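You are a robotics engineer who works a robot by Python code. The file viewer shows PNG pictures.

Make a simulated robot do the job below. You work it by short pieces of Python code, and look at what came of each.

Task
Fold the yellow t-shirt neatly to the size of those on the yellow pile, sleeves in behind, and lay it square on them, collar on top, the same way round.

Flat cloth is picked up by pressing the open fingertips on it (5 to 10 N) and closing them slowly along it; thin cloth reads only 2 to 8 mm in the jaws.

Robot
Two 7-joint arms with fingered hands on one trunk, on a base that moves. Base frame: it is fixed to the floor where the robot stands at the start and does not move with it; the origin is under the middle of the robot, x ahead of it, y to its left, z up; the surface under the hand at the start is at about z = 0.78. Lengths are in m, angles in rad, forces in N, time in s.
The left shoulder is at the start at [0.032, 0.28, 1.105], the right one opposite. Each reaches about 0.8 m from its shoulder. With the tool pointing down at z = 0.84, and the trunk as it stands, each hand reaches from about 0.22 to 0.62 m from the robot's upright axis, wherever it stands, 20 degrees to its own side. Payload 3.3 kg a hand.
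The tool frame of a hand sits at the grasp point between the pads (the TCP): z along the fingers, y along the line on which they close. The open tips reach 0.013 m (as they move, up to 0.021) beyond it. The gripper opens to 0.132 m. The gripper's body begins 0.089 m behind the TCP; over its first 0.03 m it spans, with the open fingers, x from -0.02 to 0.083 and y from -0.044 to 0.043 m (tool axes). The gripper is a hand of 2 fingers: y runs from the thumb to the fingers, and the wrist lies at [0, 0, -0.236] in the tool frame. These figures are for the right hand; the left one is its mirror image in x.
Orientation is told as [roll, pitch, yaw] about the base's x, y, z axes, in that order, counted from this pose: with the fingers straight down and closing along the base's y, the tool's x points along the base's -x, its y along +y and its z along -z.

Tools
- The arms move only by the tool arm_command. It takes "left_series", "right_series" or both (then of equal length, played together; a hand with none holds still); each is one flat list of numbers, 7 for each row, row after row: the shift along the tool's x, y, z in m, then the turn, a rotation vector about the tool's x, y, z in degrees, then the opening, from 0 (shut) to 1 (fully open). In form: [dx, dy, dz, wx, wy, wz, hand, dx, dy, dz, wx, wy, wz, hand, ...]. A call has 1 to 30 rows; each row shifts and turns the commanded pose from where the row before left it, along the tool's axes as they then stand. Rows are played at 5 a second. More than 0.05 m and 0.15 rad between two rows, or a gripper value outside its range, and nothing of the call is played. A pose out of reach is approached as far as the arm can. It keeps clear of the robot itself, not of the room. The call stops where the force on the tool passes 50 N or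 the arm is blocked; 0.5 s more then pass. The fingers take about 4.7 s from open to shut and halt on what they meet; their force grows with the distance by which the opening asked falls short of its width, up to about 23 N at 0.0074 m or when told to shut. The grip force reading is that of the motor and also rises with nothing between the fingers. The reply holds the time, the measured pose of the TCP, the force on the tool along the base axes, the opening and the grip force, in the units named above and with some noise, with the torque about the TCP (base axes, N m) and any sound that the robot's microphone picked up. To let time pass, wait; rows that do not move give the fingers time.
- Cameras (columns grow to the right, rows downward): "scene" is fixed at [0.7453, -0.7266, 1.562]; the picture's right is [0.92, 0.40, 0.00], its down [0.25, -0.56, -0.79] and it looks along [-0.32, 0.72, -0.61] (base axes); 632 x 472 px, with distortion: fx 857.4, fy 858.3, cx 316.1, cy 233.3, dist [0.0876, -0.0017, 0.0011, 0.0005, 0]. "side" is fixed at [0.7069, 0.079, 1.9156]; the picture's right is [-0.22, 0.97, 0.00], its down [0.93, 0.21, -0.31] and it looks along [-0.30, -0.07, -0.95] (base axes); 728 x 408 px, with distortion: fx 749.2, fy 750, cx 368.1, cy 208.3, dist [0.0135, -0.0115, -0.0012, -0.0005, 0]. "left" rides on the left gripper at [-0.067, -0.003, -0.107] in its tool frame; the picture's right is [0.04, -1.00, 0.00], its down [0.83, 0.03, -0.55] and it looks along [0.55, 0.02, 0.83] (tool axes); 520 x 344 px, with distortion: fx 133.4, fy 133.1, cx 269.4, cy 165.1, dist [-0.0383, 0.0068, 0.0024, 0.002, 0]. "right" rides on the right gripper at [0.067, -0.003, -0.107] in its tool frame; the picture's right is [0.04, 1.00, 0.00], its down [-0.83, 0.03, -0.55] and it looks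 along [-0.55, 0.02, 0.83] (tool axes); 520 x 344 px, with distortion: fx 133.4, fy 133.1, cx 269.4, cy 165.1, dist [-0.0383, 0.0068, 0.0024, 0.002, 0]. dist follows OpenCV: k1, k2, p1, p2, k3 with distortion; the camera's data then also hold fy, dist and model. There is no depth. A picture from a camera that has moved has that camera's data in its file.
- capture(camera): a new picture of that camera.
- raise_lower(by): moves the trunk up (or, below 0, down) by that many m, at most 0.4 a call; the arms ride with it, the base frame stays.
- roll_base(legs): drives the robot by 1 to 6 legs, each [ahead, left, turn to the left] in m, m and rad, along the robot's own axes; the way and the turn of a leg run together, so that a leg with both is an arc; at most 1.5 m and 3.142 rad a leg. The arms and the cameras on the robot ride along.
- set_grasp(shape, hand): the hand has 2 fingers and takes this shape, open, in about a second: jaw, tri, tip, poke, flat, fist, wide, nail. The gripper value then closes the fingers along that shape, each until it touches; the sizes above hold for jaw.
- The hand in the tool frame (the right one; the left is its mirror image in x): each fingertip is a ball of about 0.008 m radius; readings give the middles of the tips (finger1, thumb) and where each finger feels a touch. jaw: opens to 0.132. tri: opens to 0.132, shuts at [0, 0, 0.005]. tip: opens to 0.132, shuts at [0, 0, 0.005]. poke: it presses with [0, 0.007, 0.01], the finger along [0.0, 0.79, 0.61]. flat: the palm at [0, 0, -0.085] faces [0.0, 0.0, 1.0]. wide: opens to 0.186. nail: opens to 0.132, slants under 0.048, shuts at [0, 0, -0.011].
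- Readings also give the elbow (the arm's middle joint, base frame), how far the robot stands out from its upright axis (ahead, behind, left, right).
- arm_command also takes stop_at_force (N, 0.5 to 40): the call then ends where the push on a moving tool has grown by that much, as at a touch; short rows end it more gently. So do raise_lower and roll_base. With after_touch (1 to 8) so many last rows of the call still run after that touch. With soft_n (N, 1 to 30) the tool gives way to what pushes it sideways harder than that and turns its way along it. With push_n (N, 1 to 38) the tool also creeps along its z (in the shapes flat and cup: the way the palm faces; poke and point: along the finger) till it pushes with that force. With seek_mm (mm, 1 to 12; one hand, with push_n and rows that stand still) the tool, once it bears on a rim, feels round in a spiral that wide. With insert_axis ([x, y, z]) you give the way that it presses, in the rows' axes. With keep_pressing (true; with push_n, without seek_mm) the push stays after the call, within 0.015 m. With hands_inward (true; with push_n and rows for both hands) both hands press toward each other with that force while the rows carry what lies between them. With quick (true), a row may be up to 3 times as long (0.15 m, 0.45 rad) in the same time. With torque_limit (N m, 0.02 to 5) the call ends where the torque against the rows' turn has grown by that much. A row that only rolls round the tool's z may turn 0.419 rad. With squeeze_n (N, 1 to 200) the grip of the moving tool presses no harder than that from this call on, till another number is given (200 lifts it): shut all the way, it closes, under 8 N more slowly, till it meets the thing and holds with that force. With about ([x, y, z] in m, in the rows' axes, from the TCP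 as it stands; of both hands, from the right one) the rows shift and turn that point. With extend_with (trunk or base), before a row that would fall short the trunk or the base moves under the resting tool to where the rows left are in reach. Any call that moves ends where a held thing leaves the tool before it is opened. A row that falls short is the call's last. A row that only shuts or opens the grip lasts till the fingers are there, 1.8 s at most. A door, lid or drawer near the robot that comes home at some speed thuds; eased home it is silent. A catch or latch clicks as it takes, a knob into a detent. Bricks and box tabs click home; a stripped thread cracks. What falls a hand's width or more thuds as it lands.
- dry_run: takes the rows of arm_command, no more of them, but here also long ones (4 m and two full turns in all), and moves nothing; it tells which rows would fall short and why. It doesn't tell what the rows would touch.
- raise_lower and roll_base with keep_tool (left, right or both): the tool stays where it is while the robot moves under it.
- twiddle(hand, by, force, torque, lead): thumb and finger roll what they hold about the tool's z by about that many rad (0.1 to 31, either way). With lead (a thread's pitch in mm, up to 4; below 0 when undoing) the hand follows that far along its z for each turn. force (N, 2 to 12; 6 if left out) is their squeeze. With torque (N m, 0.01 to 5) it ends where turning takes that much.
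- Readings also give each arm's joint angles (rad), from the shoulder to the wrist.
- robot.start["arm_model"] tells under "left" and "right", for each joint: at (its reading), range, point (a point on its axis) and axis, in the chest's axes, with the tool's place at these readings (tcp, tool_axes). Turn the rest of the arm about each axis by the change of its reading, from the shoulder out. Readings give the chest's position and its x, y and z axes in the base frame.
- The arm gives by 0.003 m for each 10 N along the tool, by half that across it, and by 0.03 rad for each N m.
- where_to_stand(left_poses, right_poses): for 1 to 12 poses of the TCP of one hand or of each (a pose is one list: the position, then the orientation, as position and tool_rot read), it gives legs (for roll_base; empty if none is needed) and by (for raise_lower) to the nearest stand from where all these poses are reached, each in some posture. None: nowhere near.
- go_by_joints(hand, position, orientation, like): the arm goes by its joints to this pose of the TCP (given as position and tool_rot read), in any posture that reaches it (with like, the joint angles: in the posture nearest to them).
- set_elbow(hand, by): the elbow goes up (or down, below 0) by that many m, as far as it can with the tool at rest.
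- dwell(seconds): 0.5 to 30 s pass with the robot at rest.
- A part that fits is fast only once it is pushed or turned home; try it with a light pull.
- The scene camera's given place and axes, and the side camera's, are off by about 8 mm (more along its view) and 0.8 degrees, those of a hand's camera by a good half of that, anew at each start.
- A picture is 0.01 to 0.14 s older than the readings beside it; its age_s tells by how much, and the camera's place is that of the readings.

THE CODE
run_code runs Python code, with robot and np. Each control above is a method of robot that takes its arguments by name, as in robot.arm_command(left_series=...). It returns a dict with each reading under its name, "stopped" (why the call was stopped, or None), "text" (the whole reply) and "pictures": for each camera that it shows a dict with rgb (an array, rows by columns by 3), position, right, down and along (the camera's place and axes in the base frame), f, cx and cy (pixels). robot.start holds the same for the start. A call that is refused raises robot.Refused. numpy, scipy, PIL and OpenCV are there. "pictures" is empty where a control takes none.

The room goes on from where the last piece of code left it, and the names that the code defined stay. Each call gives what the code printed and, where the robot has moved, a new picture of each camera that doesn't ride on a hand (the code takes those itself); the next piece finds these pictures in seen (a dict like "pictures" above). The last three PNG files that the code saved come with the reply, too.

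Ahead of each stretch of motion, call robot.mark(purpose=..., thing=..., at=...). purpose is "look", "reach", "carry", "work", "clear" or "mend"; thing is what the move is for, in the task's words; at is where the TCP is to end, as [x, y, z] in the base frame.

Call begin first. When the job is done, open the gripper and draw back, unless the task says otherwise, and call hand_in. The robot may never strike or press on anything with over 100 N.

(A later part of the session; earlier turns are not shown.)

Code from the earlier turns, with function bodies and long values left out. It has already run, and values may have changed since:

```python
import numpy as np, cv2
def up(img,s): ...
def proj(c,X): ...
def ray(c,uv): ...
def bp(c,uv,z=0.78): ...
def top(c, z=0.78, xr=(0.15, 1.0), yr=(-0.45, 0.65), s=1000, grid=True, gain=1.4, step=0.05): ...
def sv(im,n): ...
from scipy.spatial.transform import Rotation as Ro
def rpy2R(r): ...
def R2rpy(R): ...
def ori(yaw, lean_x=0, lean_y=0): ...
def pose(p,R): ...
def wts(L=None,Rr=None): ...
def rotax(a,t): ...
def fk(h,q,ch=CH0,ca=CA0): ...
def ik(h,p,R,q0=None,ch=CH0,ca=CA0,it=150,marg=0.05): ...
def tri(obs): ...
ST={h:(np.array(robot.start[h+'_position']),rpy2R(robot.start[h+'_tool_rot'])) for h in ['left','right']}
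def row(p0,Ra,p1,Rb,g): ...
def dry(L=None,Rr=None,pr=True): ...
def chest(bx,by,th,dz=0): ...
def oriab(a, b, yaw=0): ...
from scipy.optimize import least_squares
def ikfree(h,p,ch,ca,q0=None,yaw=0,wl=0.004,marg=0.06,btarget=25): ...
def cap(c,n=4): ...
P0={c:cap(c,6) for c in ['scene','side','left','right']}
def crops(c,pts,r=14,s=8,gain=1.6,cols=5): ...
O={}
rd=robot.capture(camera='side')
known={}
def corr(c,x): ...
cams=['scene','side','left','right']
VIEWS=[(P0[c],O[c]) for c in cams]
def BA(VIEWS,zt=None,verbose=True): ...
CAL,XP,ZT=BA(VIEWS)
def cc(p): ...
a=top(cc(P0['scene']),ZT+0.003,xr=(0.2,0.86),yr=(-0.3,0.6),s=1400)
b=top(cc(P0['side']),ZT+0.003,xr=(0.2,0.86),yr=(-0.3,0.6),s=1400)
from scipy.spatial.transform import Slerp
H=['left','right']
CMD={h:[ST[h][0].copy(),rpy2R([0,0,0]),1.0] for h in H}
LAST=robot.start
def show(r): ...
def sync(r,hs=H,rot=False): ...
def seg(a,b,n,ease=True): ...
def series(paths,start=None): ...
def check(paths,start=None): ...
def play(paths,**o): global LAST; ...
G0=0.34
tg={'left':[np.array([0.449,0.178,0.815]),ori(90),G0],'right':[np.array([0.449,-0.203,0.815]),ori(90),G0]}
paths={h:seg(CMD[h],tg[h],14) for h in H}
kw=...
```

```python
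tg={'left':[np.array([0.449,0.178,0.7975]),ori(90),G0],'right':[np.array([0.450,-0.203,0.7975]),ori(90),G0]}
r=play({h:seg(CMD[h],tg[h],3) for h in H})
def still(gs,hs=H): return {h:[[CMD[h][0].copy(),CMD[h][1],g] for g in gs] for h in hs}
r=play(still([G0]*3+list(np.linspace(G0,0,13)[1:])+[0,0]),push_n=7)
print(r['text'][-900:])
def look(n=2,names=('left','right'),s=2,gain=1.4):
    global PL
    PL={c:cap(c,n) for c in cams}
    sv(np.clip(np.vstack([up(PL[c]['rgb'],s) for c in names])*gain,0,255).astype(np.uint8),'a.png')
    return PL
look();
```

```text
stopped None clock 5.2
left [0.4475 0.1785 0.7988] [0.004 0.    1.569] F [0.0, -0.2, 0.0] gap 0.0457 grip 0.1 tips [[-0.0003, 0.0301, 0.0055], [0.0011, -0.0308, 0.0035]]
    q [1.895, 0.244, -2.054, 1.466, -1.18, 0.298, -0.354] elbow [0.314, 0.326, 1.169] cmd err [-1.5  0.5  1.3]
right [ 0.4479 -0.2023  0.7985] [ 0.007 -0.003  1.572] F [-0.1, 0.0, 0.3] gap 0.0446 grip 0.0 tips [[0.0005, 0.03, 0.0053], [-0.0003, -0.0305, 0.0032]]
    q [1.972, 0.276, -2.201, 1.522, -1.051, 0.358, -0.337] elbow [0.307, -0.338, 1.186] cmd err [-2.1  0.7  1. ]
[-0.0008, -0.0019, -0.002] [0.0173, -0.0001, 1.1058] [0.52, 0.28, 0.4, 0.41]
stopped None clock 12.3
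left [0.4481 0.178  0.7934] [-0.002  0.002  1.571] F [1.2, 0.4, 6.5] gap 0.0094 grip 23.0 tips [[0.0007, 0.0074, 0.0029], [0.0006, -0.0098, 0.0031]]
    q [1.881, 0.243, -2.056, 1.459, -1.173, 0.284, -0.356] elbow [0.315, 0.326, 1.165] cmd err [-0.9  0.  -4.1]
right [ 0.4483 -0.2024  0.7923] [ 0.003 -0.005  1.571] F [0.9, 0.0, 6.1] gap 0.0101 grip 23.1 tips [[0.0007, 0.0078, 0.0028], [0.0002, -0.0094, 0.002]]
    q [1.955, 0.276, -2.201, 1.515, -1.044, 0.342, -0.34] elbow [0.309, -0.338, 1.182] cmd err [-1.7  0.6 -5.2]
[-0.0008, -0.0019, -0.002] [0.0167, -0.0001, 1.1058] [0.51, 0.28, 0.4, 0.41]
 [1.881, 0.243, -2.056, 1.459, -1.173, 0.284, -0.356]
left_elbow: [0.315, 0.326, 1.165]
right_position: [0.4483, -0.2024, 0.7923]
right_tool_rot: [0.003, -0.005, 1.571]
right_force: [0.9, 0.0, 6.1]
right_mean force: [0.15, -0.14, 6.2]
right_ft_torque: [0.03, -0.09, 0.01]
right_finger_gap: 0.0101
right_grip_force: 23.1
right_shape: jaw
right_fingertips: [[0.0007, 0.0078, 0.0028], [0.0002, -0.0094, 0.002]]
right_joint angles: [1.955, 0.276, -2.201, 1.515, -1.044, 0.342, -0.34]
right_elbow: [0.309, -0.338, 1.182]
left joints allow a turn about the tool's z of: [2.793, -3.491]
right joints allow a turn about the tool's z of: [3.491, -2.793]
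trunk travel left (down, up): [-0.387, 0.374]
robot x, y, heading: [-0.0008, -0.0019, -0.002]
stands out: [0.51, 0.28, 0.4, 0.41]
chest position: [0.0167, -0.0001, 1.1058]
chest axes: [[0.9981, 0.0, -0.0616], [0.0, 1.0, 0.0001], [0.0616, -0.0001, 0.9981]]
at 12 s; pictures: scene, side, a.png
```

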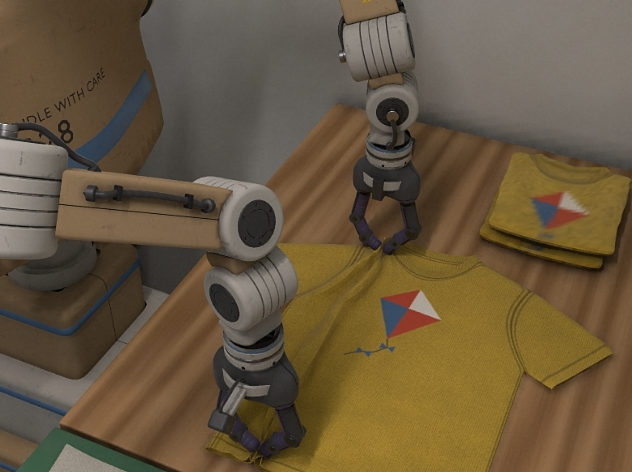

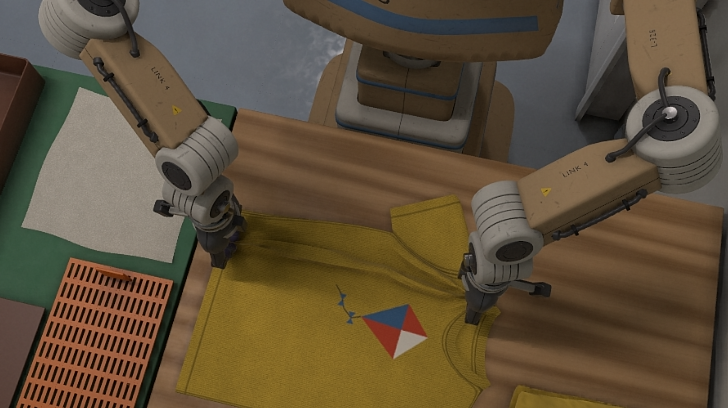

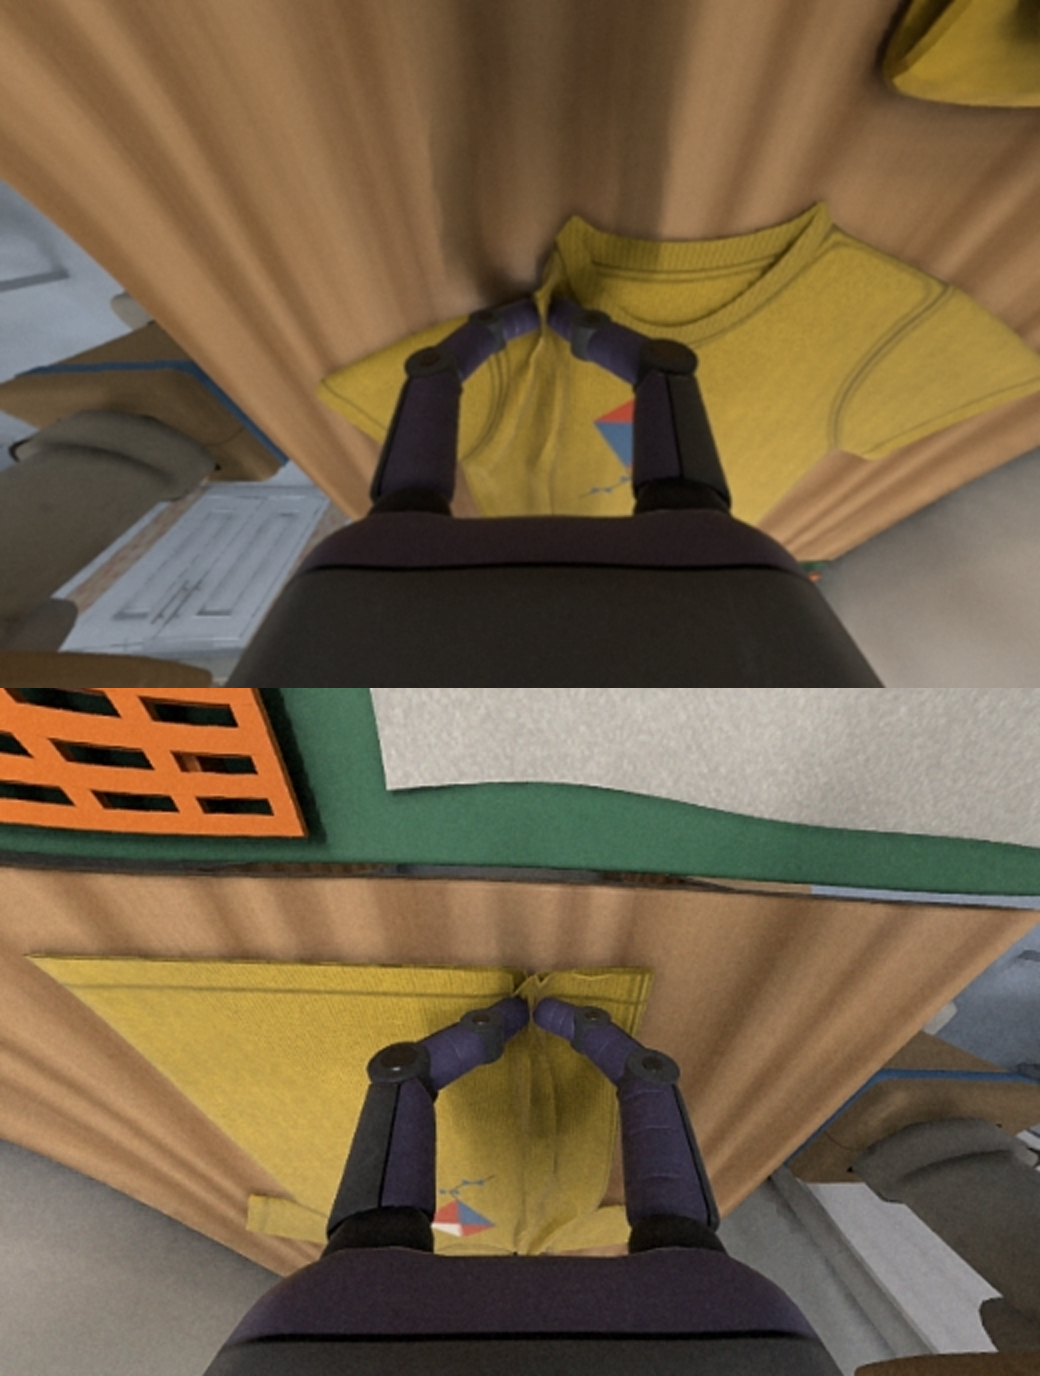

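```python
def zoom(c,u0,v0,u1,v1,s,gain=1.7): return np.clip(up(c['rgb'][v0:v1,u0:u1],s)*gain,0,255).astype(np.uint8)
PL={c:cap(c,6) for c in cams}
sv(np.hstack([zoom(PL['left'],220,95,330,215,6),zoom(PL['right'],220,115,330,235,6)]),'a.png')
def both(PL,z=0.7835,xr=(0.2,0.86),yr=(-0.3,0.35),s=1200,**k):
    return np.hstack([top(cc(PL['scene']),z,xr=xr,yr=yr,s=s,**k),top(cc(PL['side']),z,xr=xr,yr=yr,s=s,**k)])
sv(both(PL),'b.png')
sv(zoom(PL['scene'],180,200,440,472,4),'c.png')
```

```text
at 12 s; pictures: a.png, b.png, c.png
```

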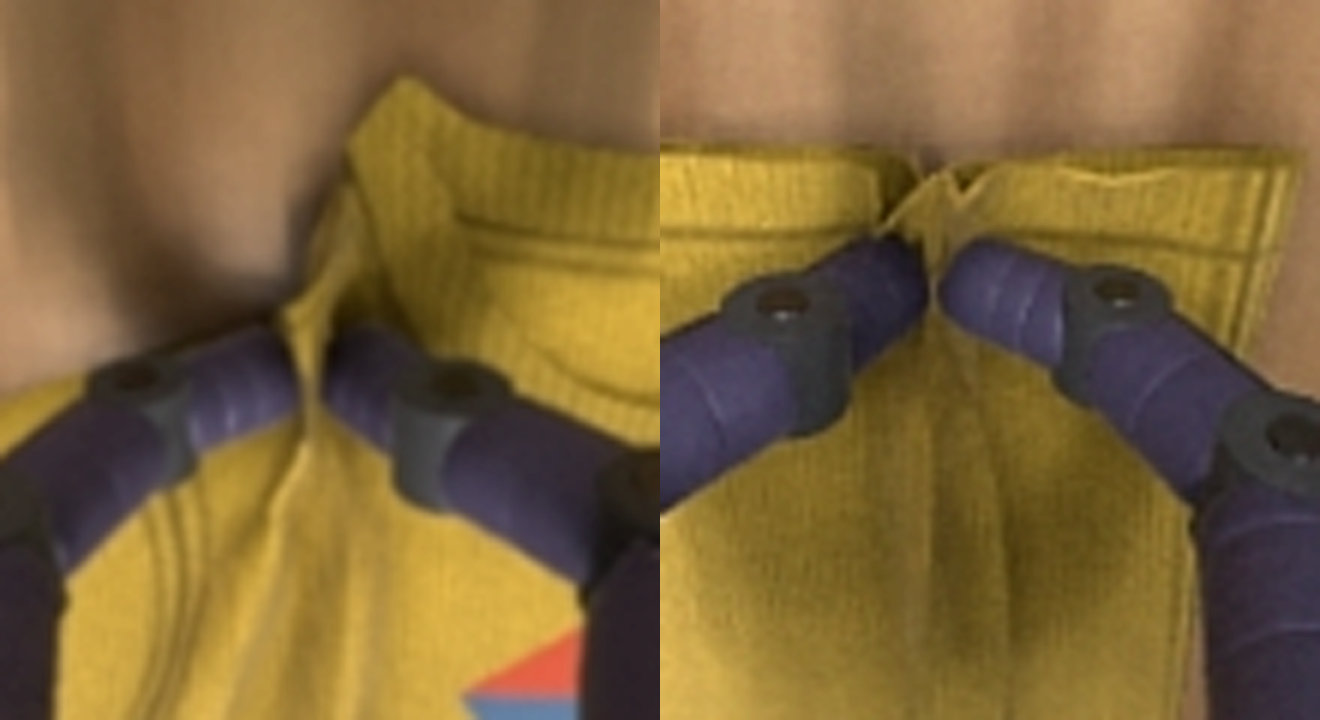

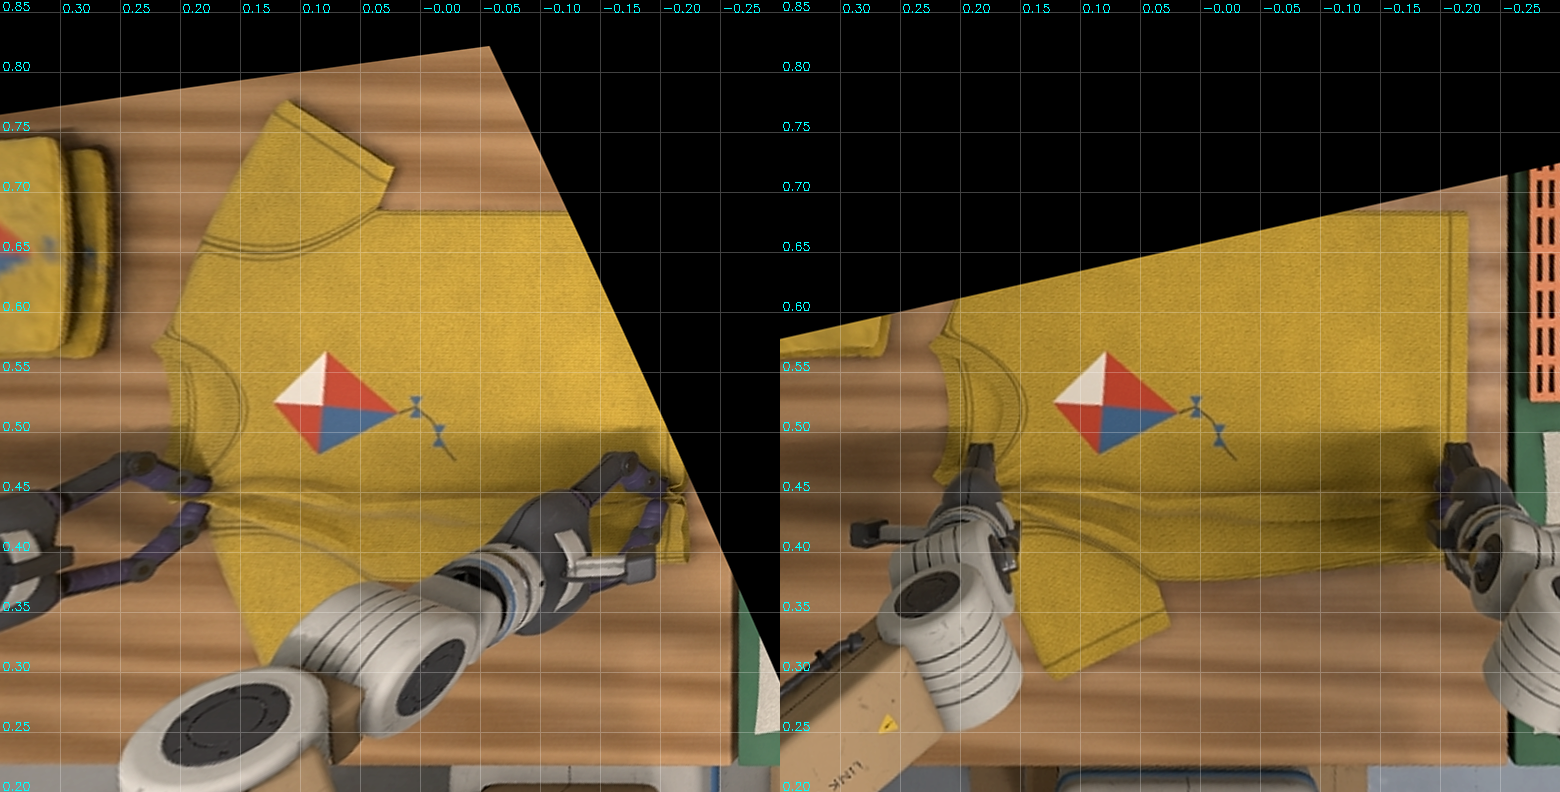

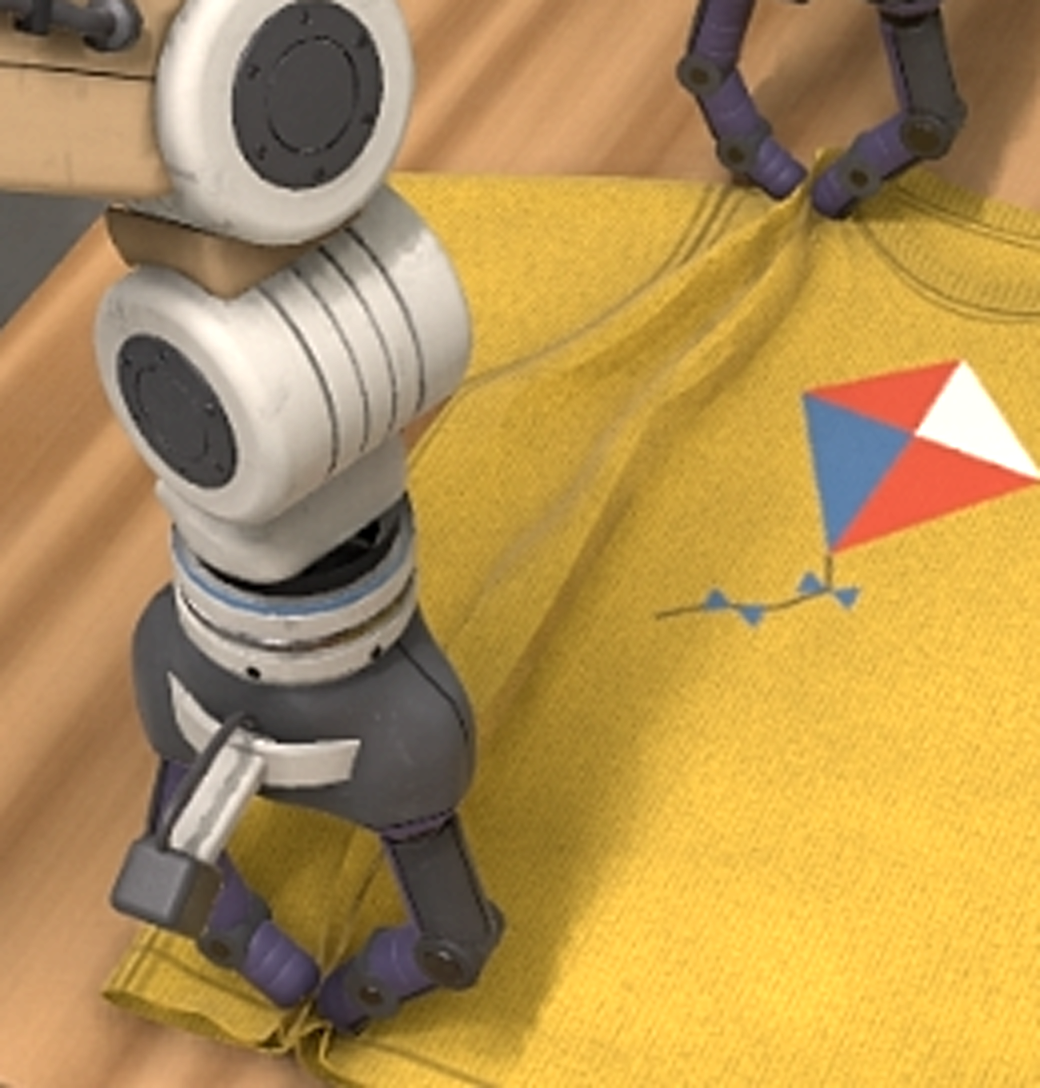

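```python
sync(LAST)
YL,YR=0.178,-0.203
def tg2(x,z,g=0,R=None,yl=None,yr=None):
    R=ori(90) if R is None else R
    return {'left':[np.array([x,YL if yl is None else yl,z]),R,g],'right':[np.array([x,YR if yr is None else yr,z]),R,g]}
robot.mark(purpose='work',thing='yellow t-shirt: fold the near side and sleeve under',at=[0.55,0.178,0.975])
tg=tg2(0.478,0.865)
r=play({h:seg(CMD[h],tg[h],7) for h in H})
look(3);
sv(zoom(PL['scene'],150,130,480,472,3),'b.png')
```

```text
stopped None clock 14.3
left [0.4779 0.1779 0.8624] [0.003 0.    1.569] F [-0.1, -0.3, -0.5] gap 0.0094 grip 23.3 tips [[0.0007, 0.0074, 0.0029], [0.0006, -0.0098, 0.0031]]
    q [2.011, 0.166, -2.066, 1.257, -1.276, 0.487, -0.501] elbow [0.307, 0.304, 1.202] cmd err [-0.1 -0.1 -2.6]
right [ 0.4778 -0.2031  0.8617] [ 0.007 -0.004  1.573] F [-0.3, 0.0, 0.0] gap 0.0101 grip 23.3 tips [[-0.0005, 0.0079, 0.0031], [0.0002, -0.0094, 0.002]]
    q [2.079, 0.209, -2.208, 1.337, -1.143, 0.552, -0.468] elbow [0.3, -0.319, 1.217] cmd err [-0.2 -0.1 -3.3]
[-0.0008, -0.0019, -0.002] [0.0175, -0.0001, 1.1058] [0.54, 0.28, 0.38, 0.39]
at 15 s; pictures: scene, side, a.png, b.png
```

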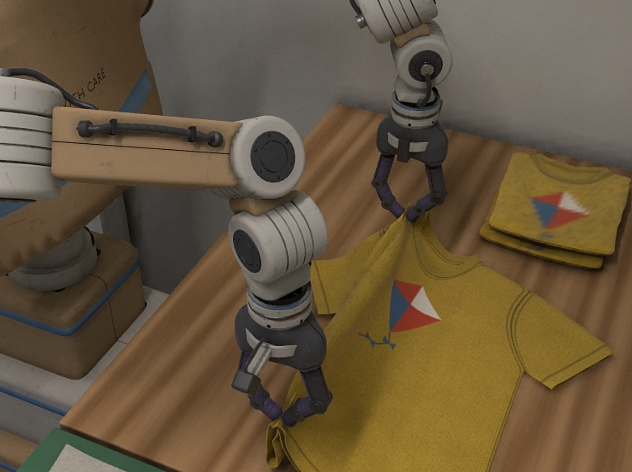

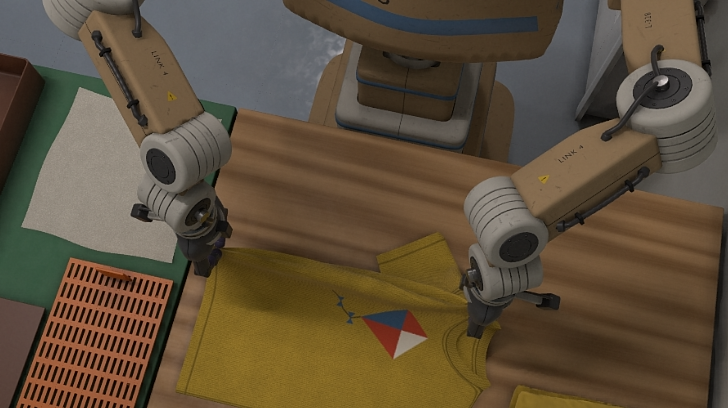

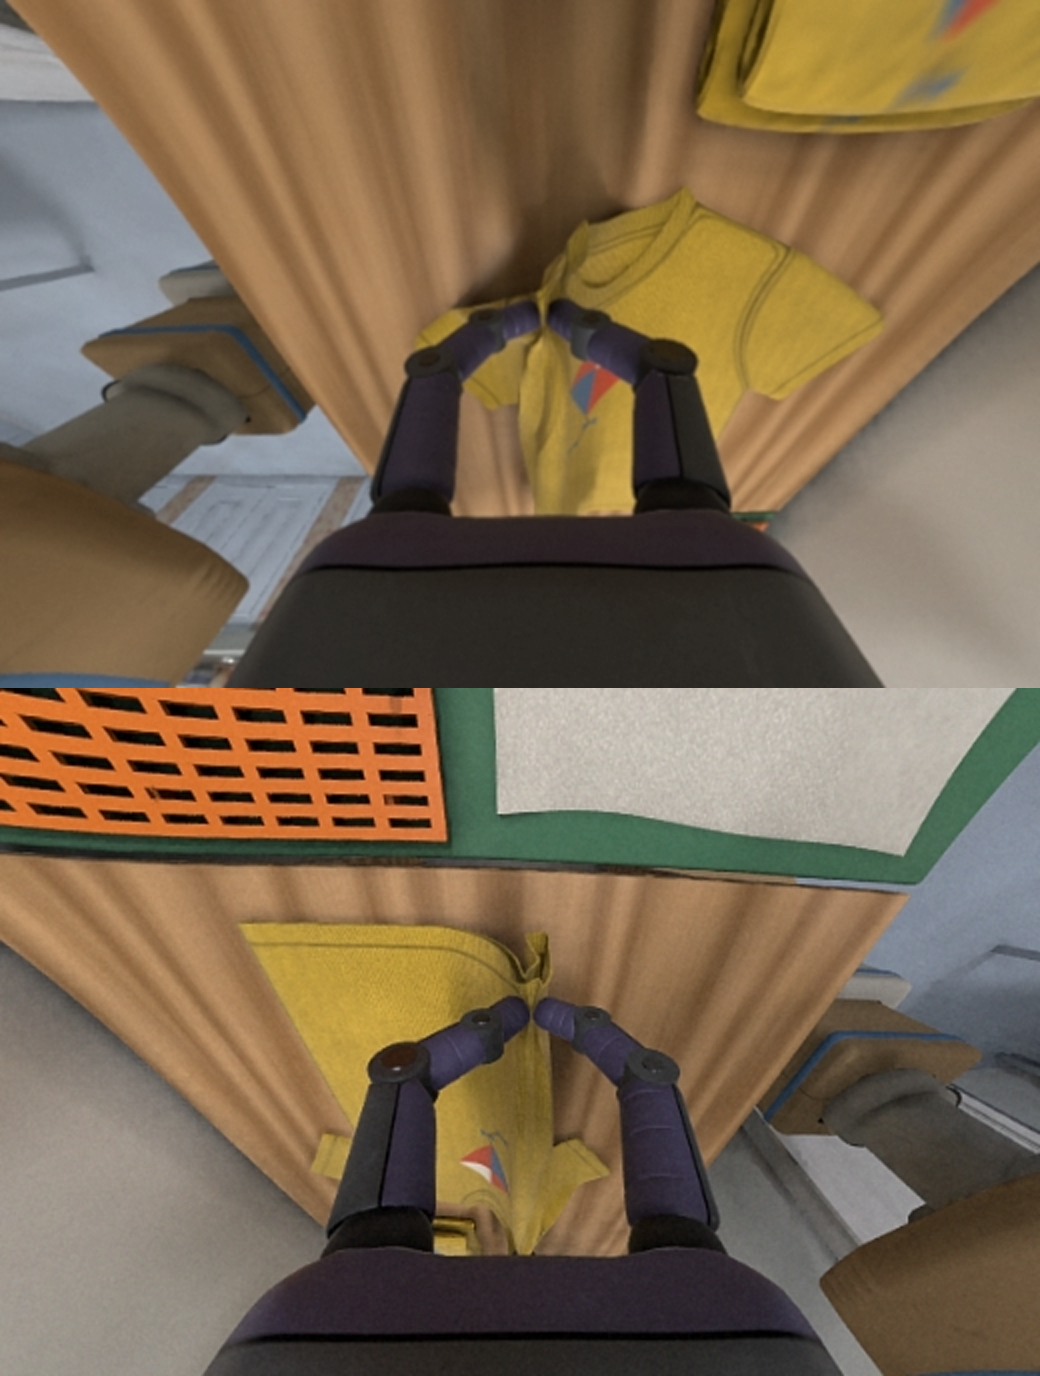

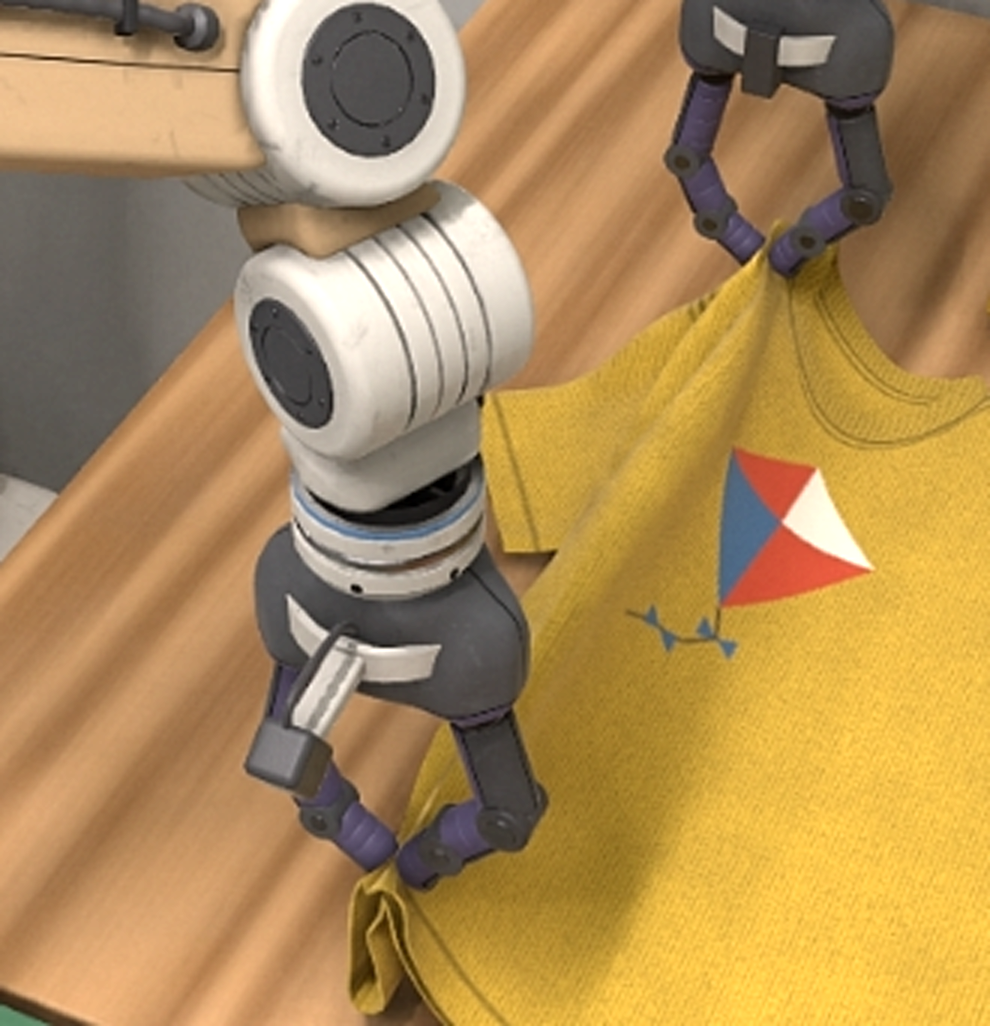

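```python
sync(LAST)
YL,YR=0.181,-0.206
tg=tg2(0.55,0.972,R=ori(90,15))
paths={h:seg(CMD[h],tg[h],10) for h in H}
if check(paths):
    r=play(paths)
    look(3);
    sv(zoom(PL['scene'],200,50,632,472,2.5),'b.png')
```

```text
left_series 10 max step 0.0163 0.032
right_series 10 max step 0.0164 0.032
every row is in reach
stopped None clock 17.8
left [0.5499 0.1812 0.9714] [-0.26   0.     1.567] F [0.1, -0.8, -0.3] gap 0.0094 grip 23.0 tips [[0.0007, 0.0074, 0.0029], [0.0006, -0.0098, 0.0031]]
    q [2.197, 0.113, -2.087, 1.082, -1.285, 0.49, -0.613] elbow [0.286, 0.289, 1.251] cmd err [-0.1  0.2 -0.6]
right [ 0.5505 -0.2062  0.9712] [-0.255 -0.002  1.574] F [-0.2, 0.7, -0.4] gap 0.0101 grip 23.0 tips [[0.0001, 0.007, 0.003], [-0.0005, -0.0103, 0.0029]]
    q [2.257, 0.159, -2.22, 1.164, -1.162, 0.562, -0.572] elbow [0.278, -0.304, 1.263] cmd err [ 0.5 -0.2 -0.8]
[-0.0008, -0.0019, -0.002] [0.0175, -0.0001, 1.1058] [0.6, 0.28, 0.36, 0.38]
at 19 s; pictures: scene, side, a.png, b.png
```

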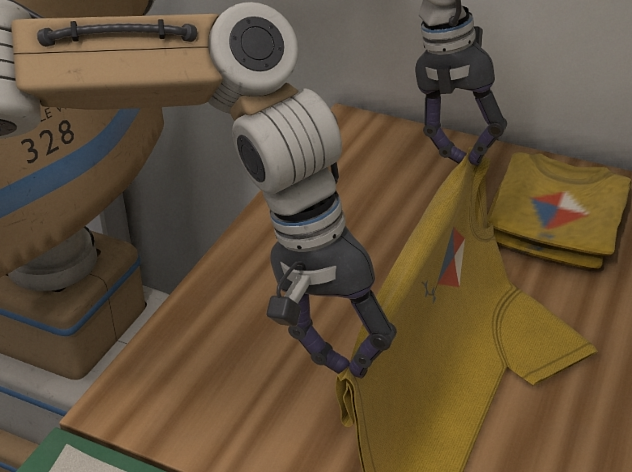

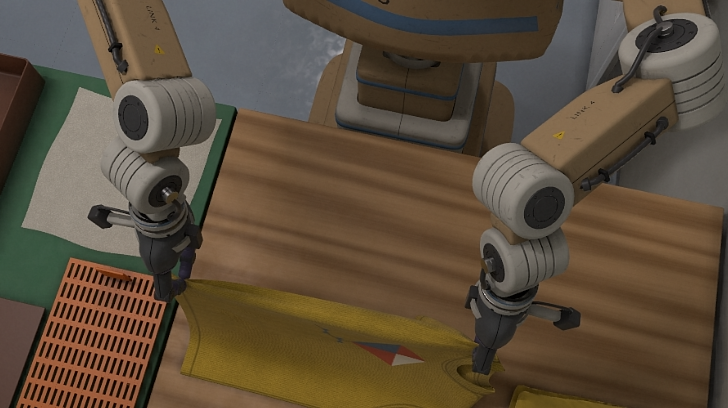

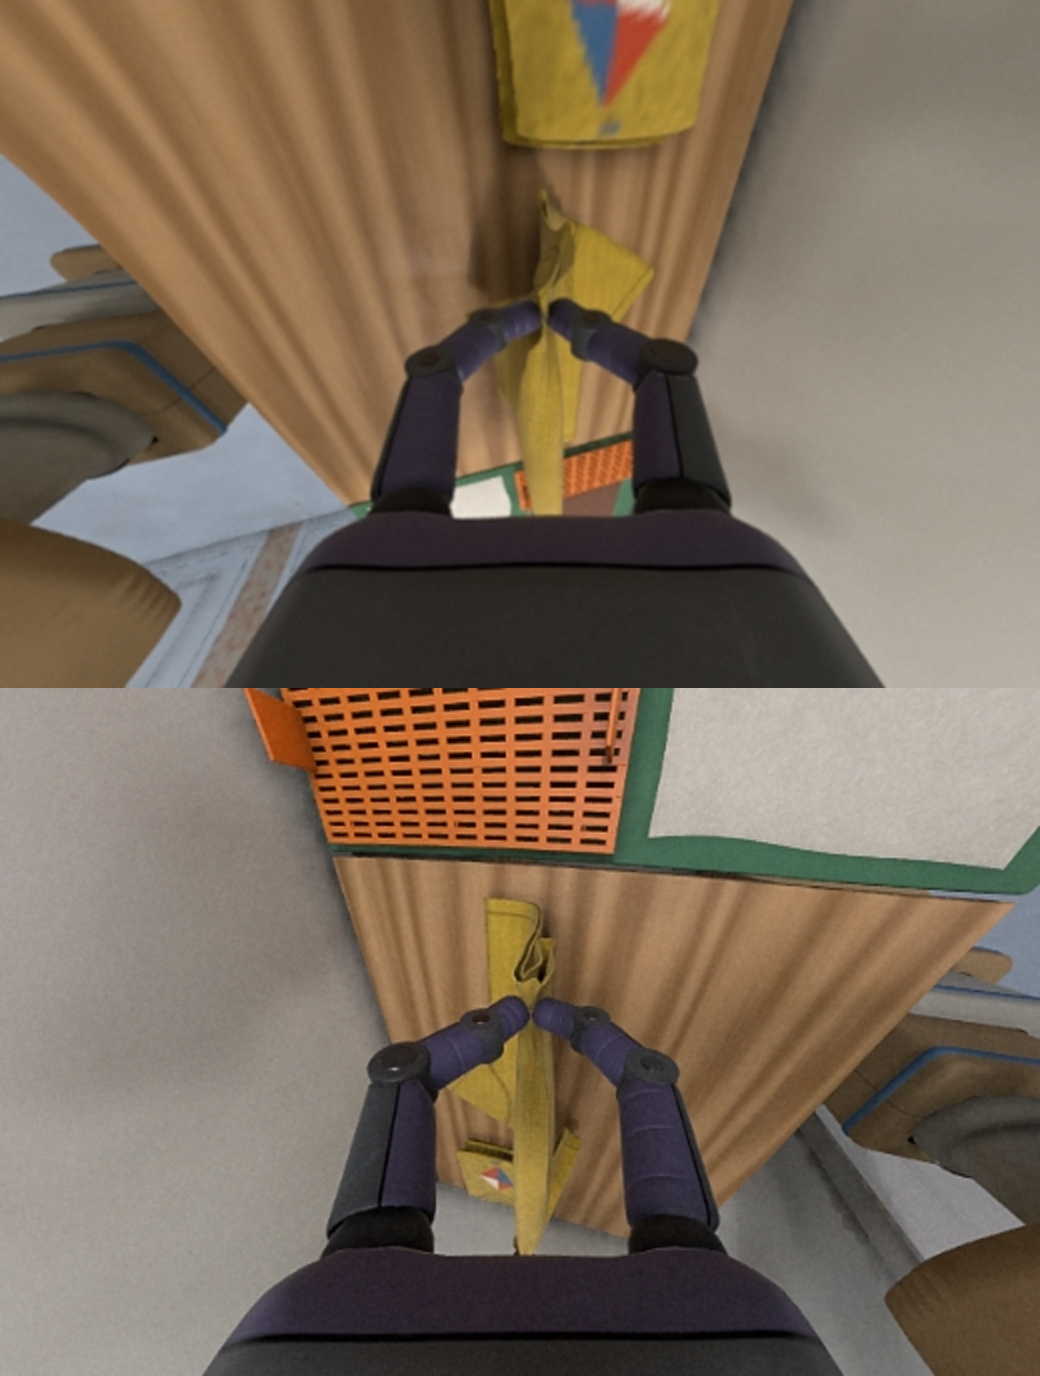

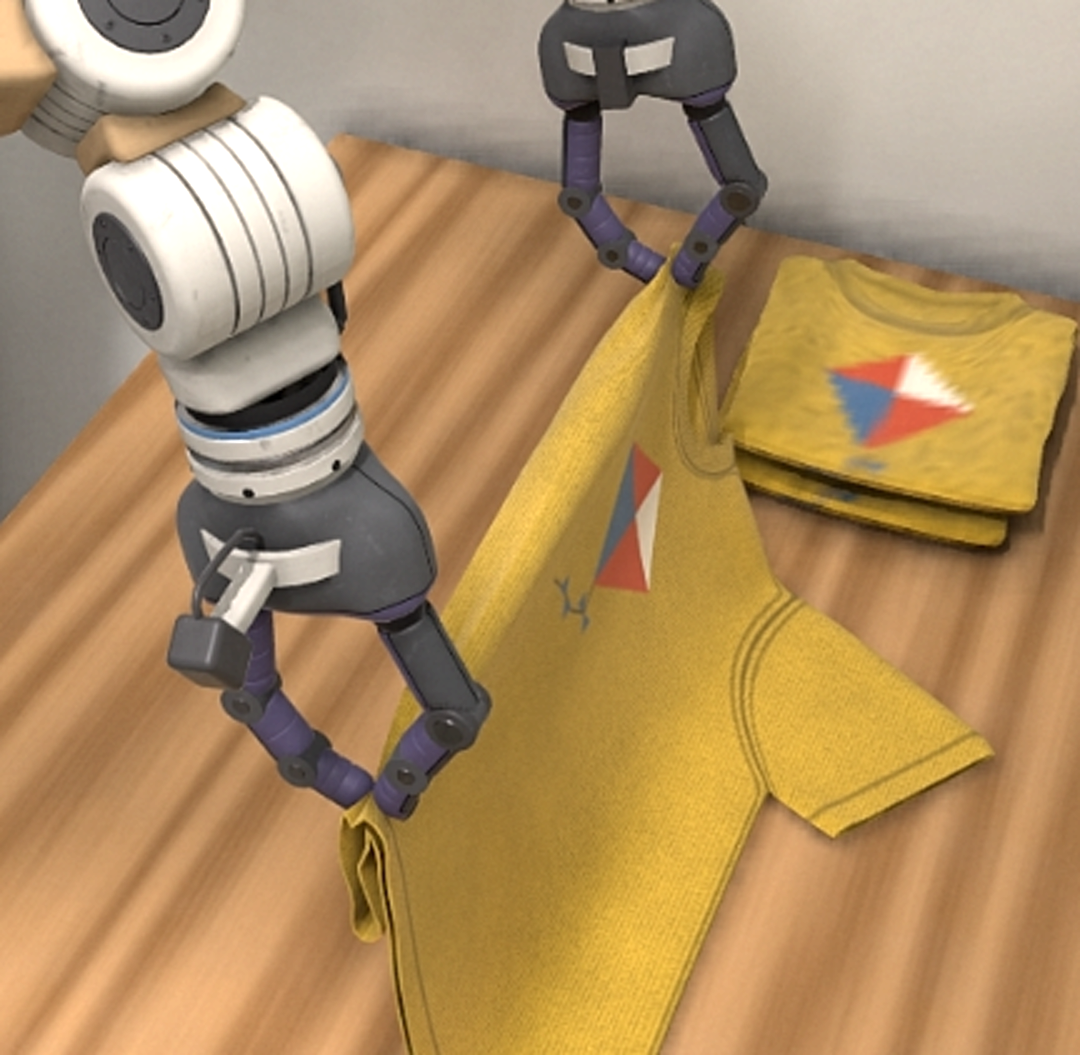

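```python
PL={c:cap(c,6) for c in cams}
sv(np.hstack([zoom(PL['left'],220,85,340,245,5.5,2.0),zoom(PL['right'],215,100,335,260,5.5,2.0)]),'a.png')
PH1=PL
print(tri([(cc(PL['left']),(467/2,314/2)),(cc(PL['right']),(581/2,(1133-688)/2))]))
print(tri([(cc(PL['left']),(500/2,385/2)),(cc(PL['right']),(566/2,(1131-688)/2))]))
```

```text
(array([0.50534681, 0.1043466 , 0.8124727 ]), [array([-0.5,  0.1]), array([-0.4, -0.1])])
(array([0.52766205, 0.03604031, 0.86150486]), [array([-0.2,  0.1]), array([-0.2, -0.1])])
at 19 s; pictures: a.png
```

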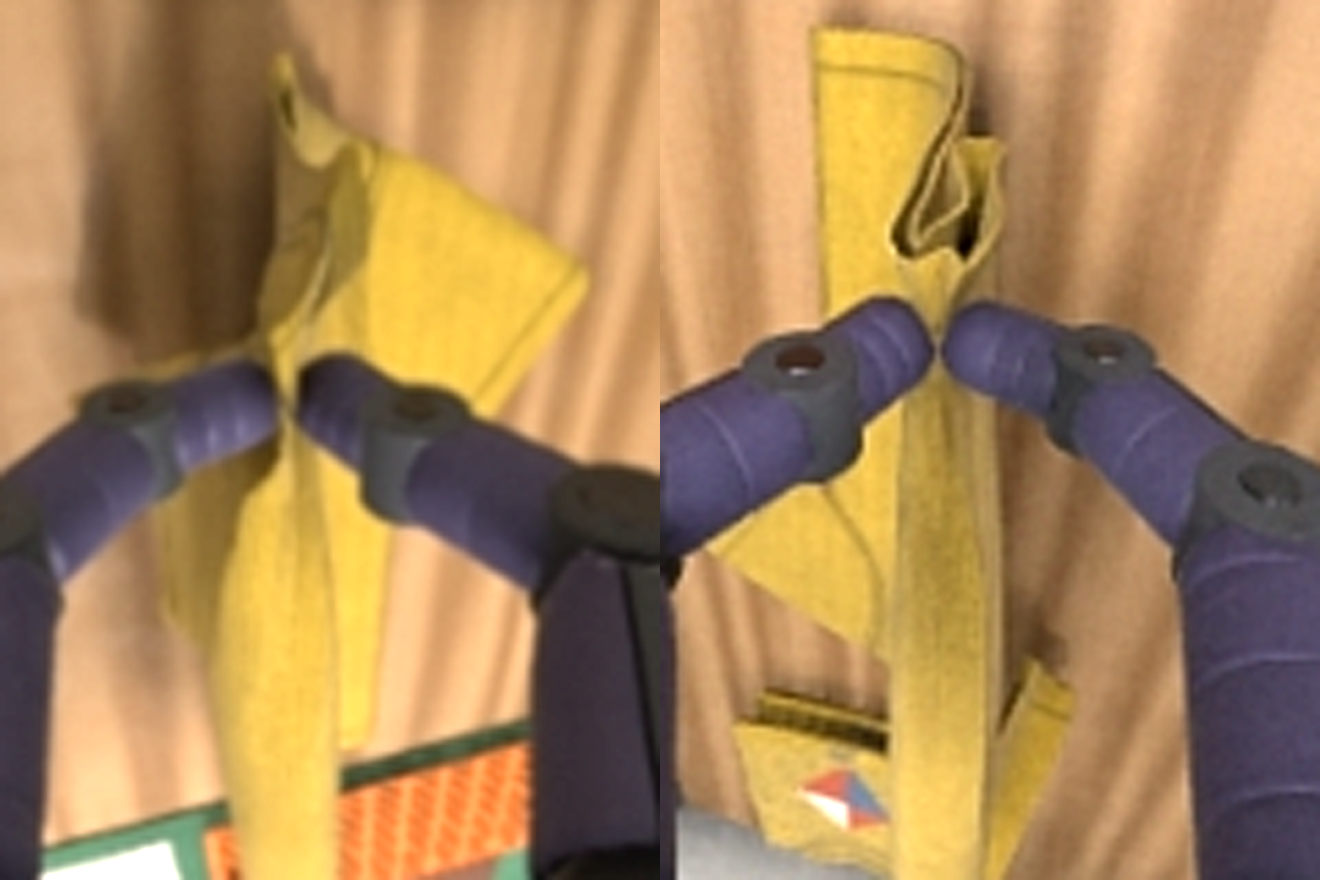

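```python
from scipy.interpolate import PchipInterpolator
def spline(way,n,ease=0.5):
    # way: list of [p,R,g]; smooth path through them, n rows
    Pp=np.array([w[0] for w in way],float); d=np.linalg.norm(np.diff(Pp,axis=0),axis=1)+1e-4
    s=np.r_[0,np.cumsum(d)]/d.sum(); f=PchipInterpolator(s,Pp); sl=Slerp(s/s[-1],Ro.from_matrix([w[1] for w in way]))
    out=[]
    for i in range(1,n+1):
        t=i/n; t=min(1,(1-ease)*t+ease*(3*t*t-2*t**3))
        out.append([f(t),sl(t).as_matrix(),float(np.interp(t,s,[w[2] for w in way]))])
    return out
def via(tgs,n,ease=0.5): return {h:spline([CMD[h]]+[t[h] for t in tgs],n,ease) for h in tgs[0]}
paths=via([tg2(0.53,0.945,R=ori(90,18)),tg2(0.475,0.927,R=ori(90,20))],9)
rest={h:seg(paths[h][-1],tg2(0.32,0.80,R=ori(90,20))[h],10) for h in H}
check({h:paths[h]+rest[h] for h in H})
r=play(paths)
look(4);
sv(np.hstack([zoom(PL['left'],200,85,340,245,4.5,2.0),zoom(PL['right'],200,100,340,260,4.5,2.0)]),'a.png')
```

```text
left_series 19 max step 0.0248 0.017
right_series 19 max step 0.0248 0.017
every row is in reach
stopped None clock 21.2
left [0.4739 0.181  0.9258] [-0.347 -0.003  1.567] F [0.0, -0.8, -0.2] gap 0.009 grip 23.1 tips [[0.0003, 0.0063, 0.0031], [0.0006, -0.0098, 0.0031]]
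    q [2.213, 0.356, -1.969, 1.803, -1.218, 0.141, -0.148] elbow [0.273, 0.357, 1.251] cmd err [-1.1  0.  -1.2]
right [ 0.4746 -0.2067  0.9266] [-0.346  0.     1.574] F [-0.2, 0.7, -0.2] gap 0.0101 grip 23.1 tips [[0.0001, 0.007, 0.003], [-0.0005, -0.0103, 0.0029]]
    q [2.29, 0.408, -2.091, 1.847, -1.117, 0.171, -0.171] elbow [0.259, -0.374, 1.264] cmd err [-0.4 -0.7 -0.4]
[-0.0008, -0.0019, -0.002] [0.0169, -0.0001, 1.1051] [0.52, 0.28, 0.42, 0.44]
at 22 s; pictures: scene, side, a.png
```

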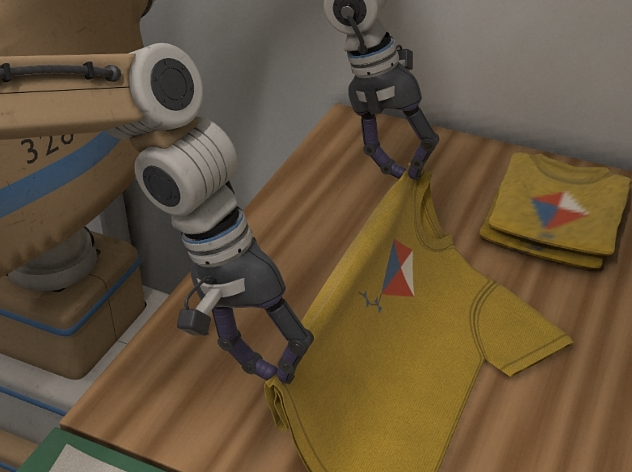

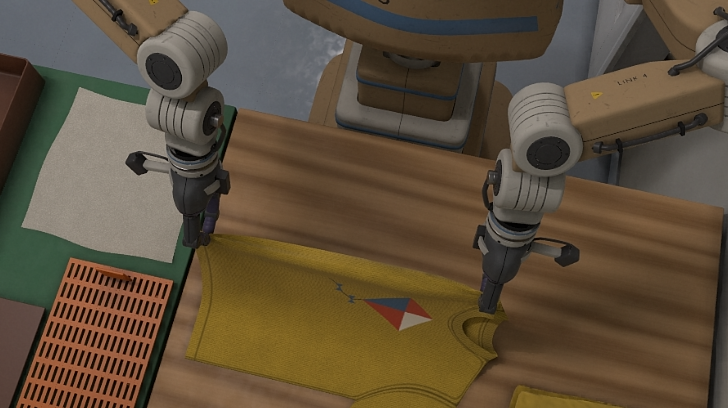

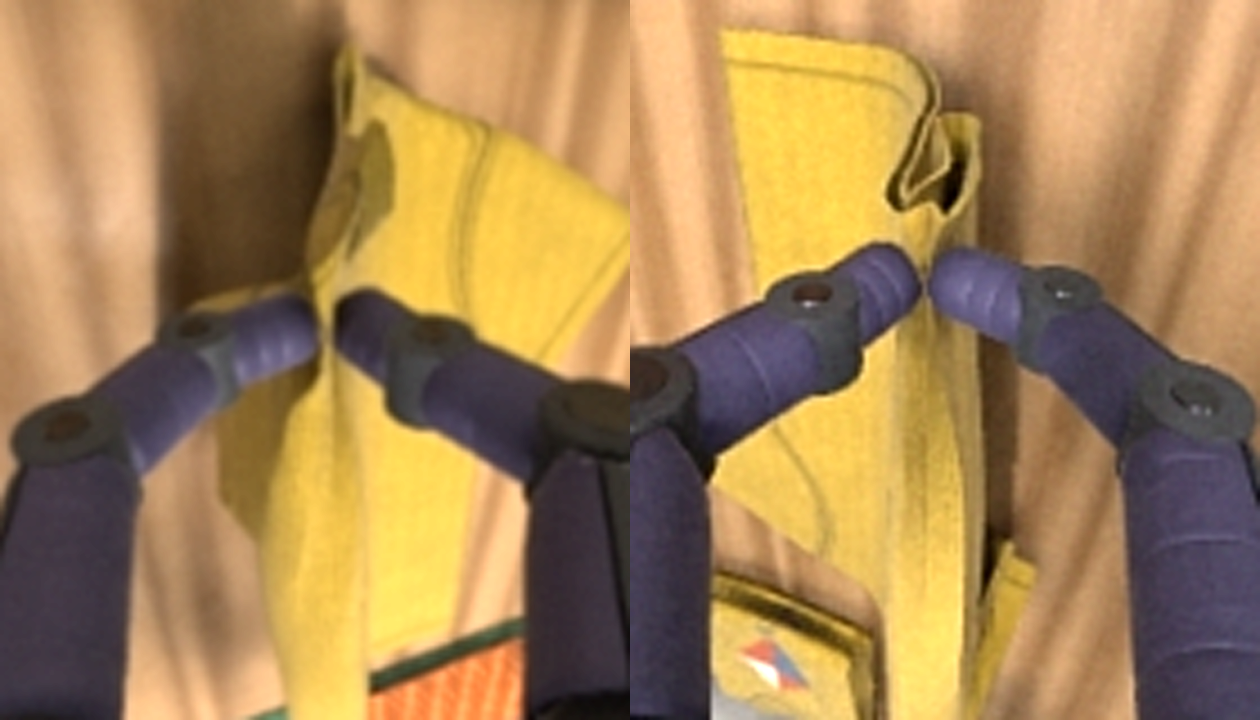

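```python
PL={c:cap(c,8) for c in cams}
sv(np.hstack([zoom(PL['left'],225,135,295,225,9,2.2),zoom(PL['right'],245,190,315,280,9,2.2)]),'a.png')
L_,R_=cc(PL['left']),cc(PL['right'])
print(tri([(L_,(200+190/4.5,85+305/4.5)),(R_,(200+(1037-630)/4.5,100+568/4.5))]))
print(tri([(L_,(200+220/4.5,85+495/4.5)),(R_,(200+(1003-630)/4.5,100+538/4.5))]))
print(bp(L_,[(200+190/4.5,85+305/4.5)],0.785),bp(R_,[(200+(1037-630)/4.5,100+568/4.5)],0.785))
```

```text
(array([0.45221041, 0.11456871, 0.77102688]), [array([-5.5,  1.1]), array([-3.7, -0.9])])
(array([0.46038835, 0.02917976, 0.81384444]), [array([ 0.9, -0.2]), array([0.8, 0.2])])
[[0.46268678 0.12182261 0.785     ]] [[0.4403723  0.09125294 0.785     ]]
at 22 s; pictures: a.png
```

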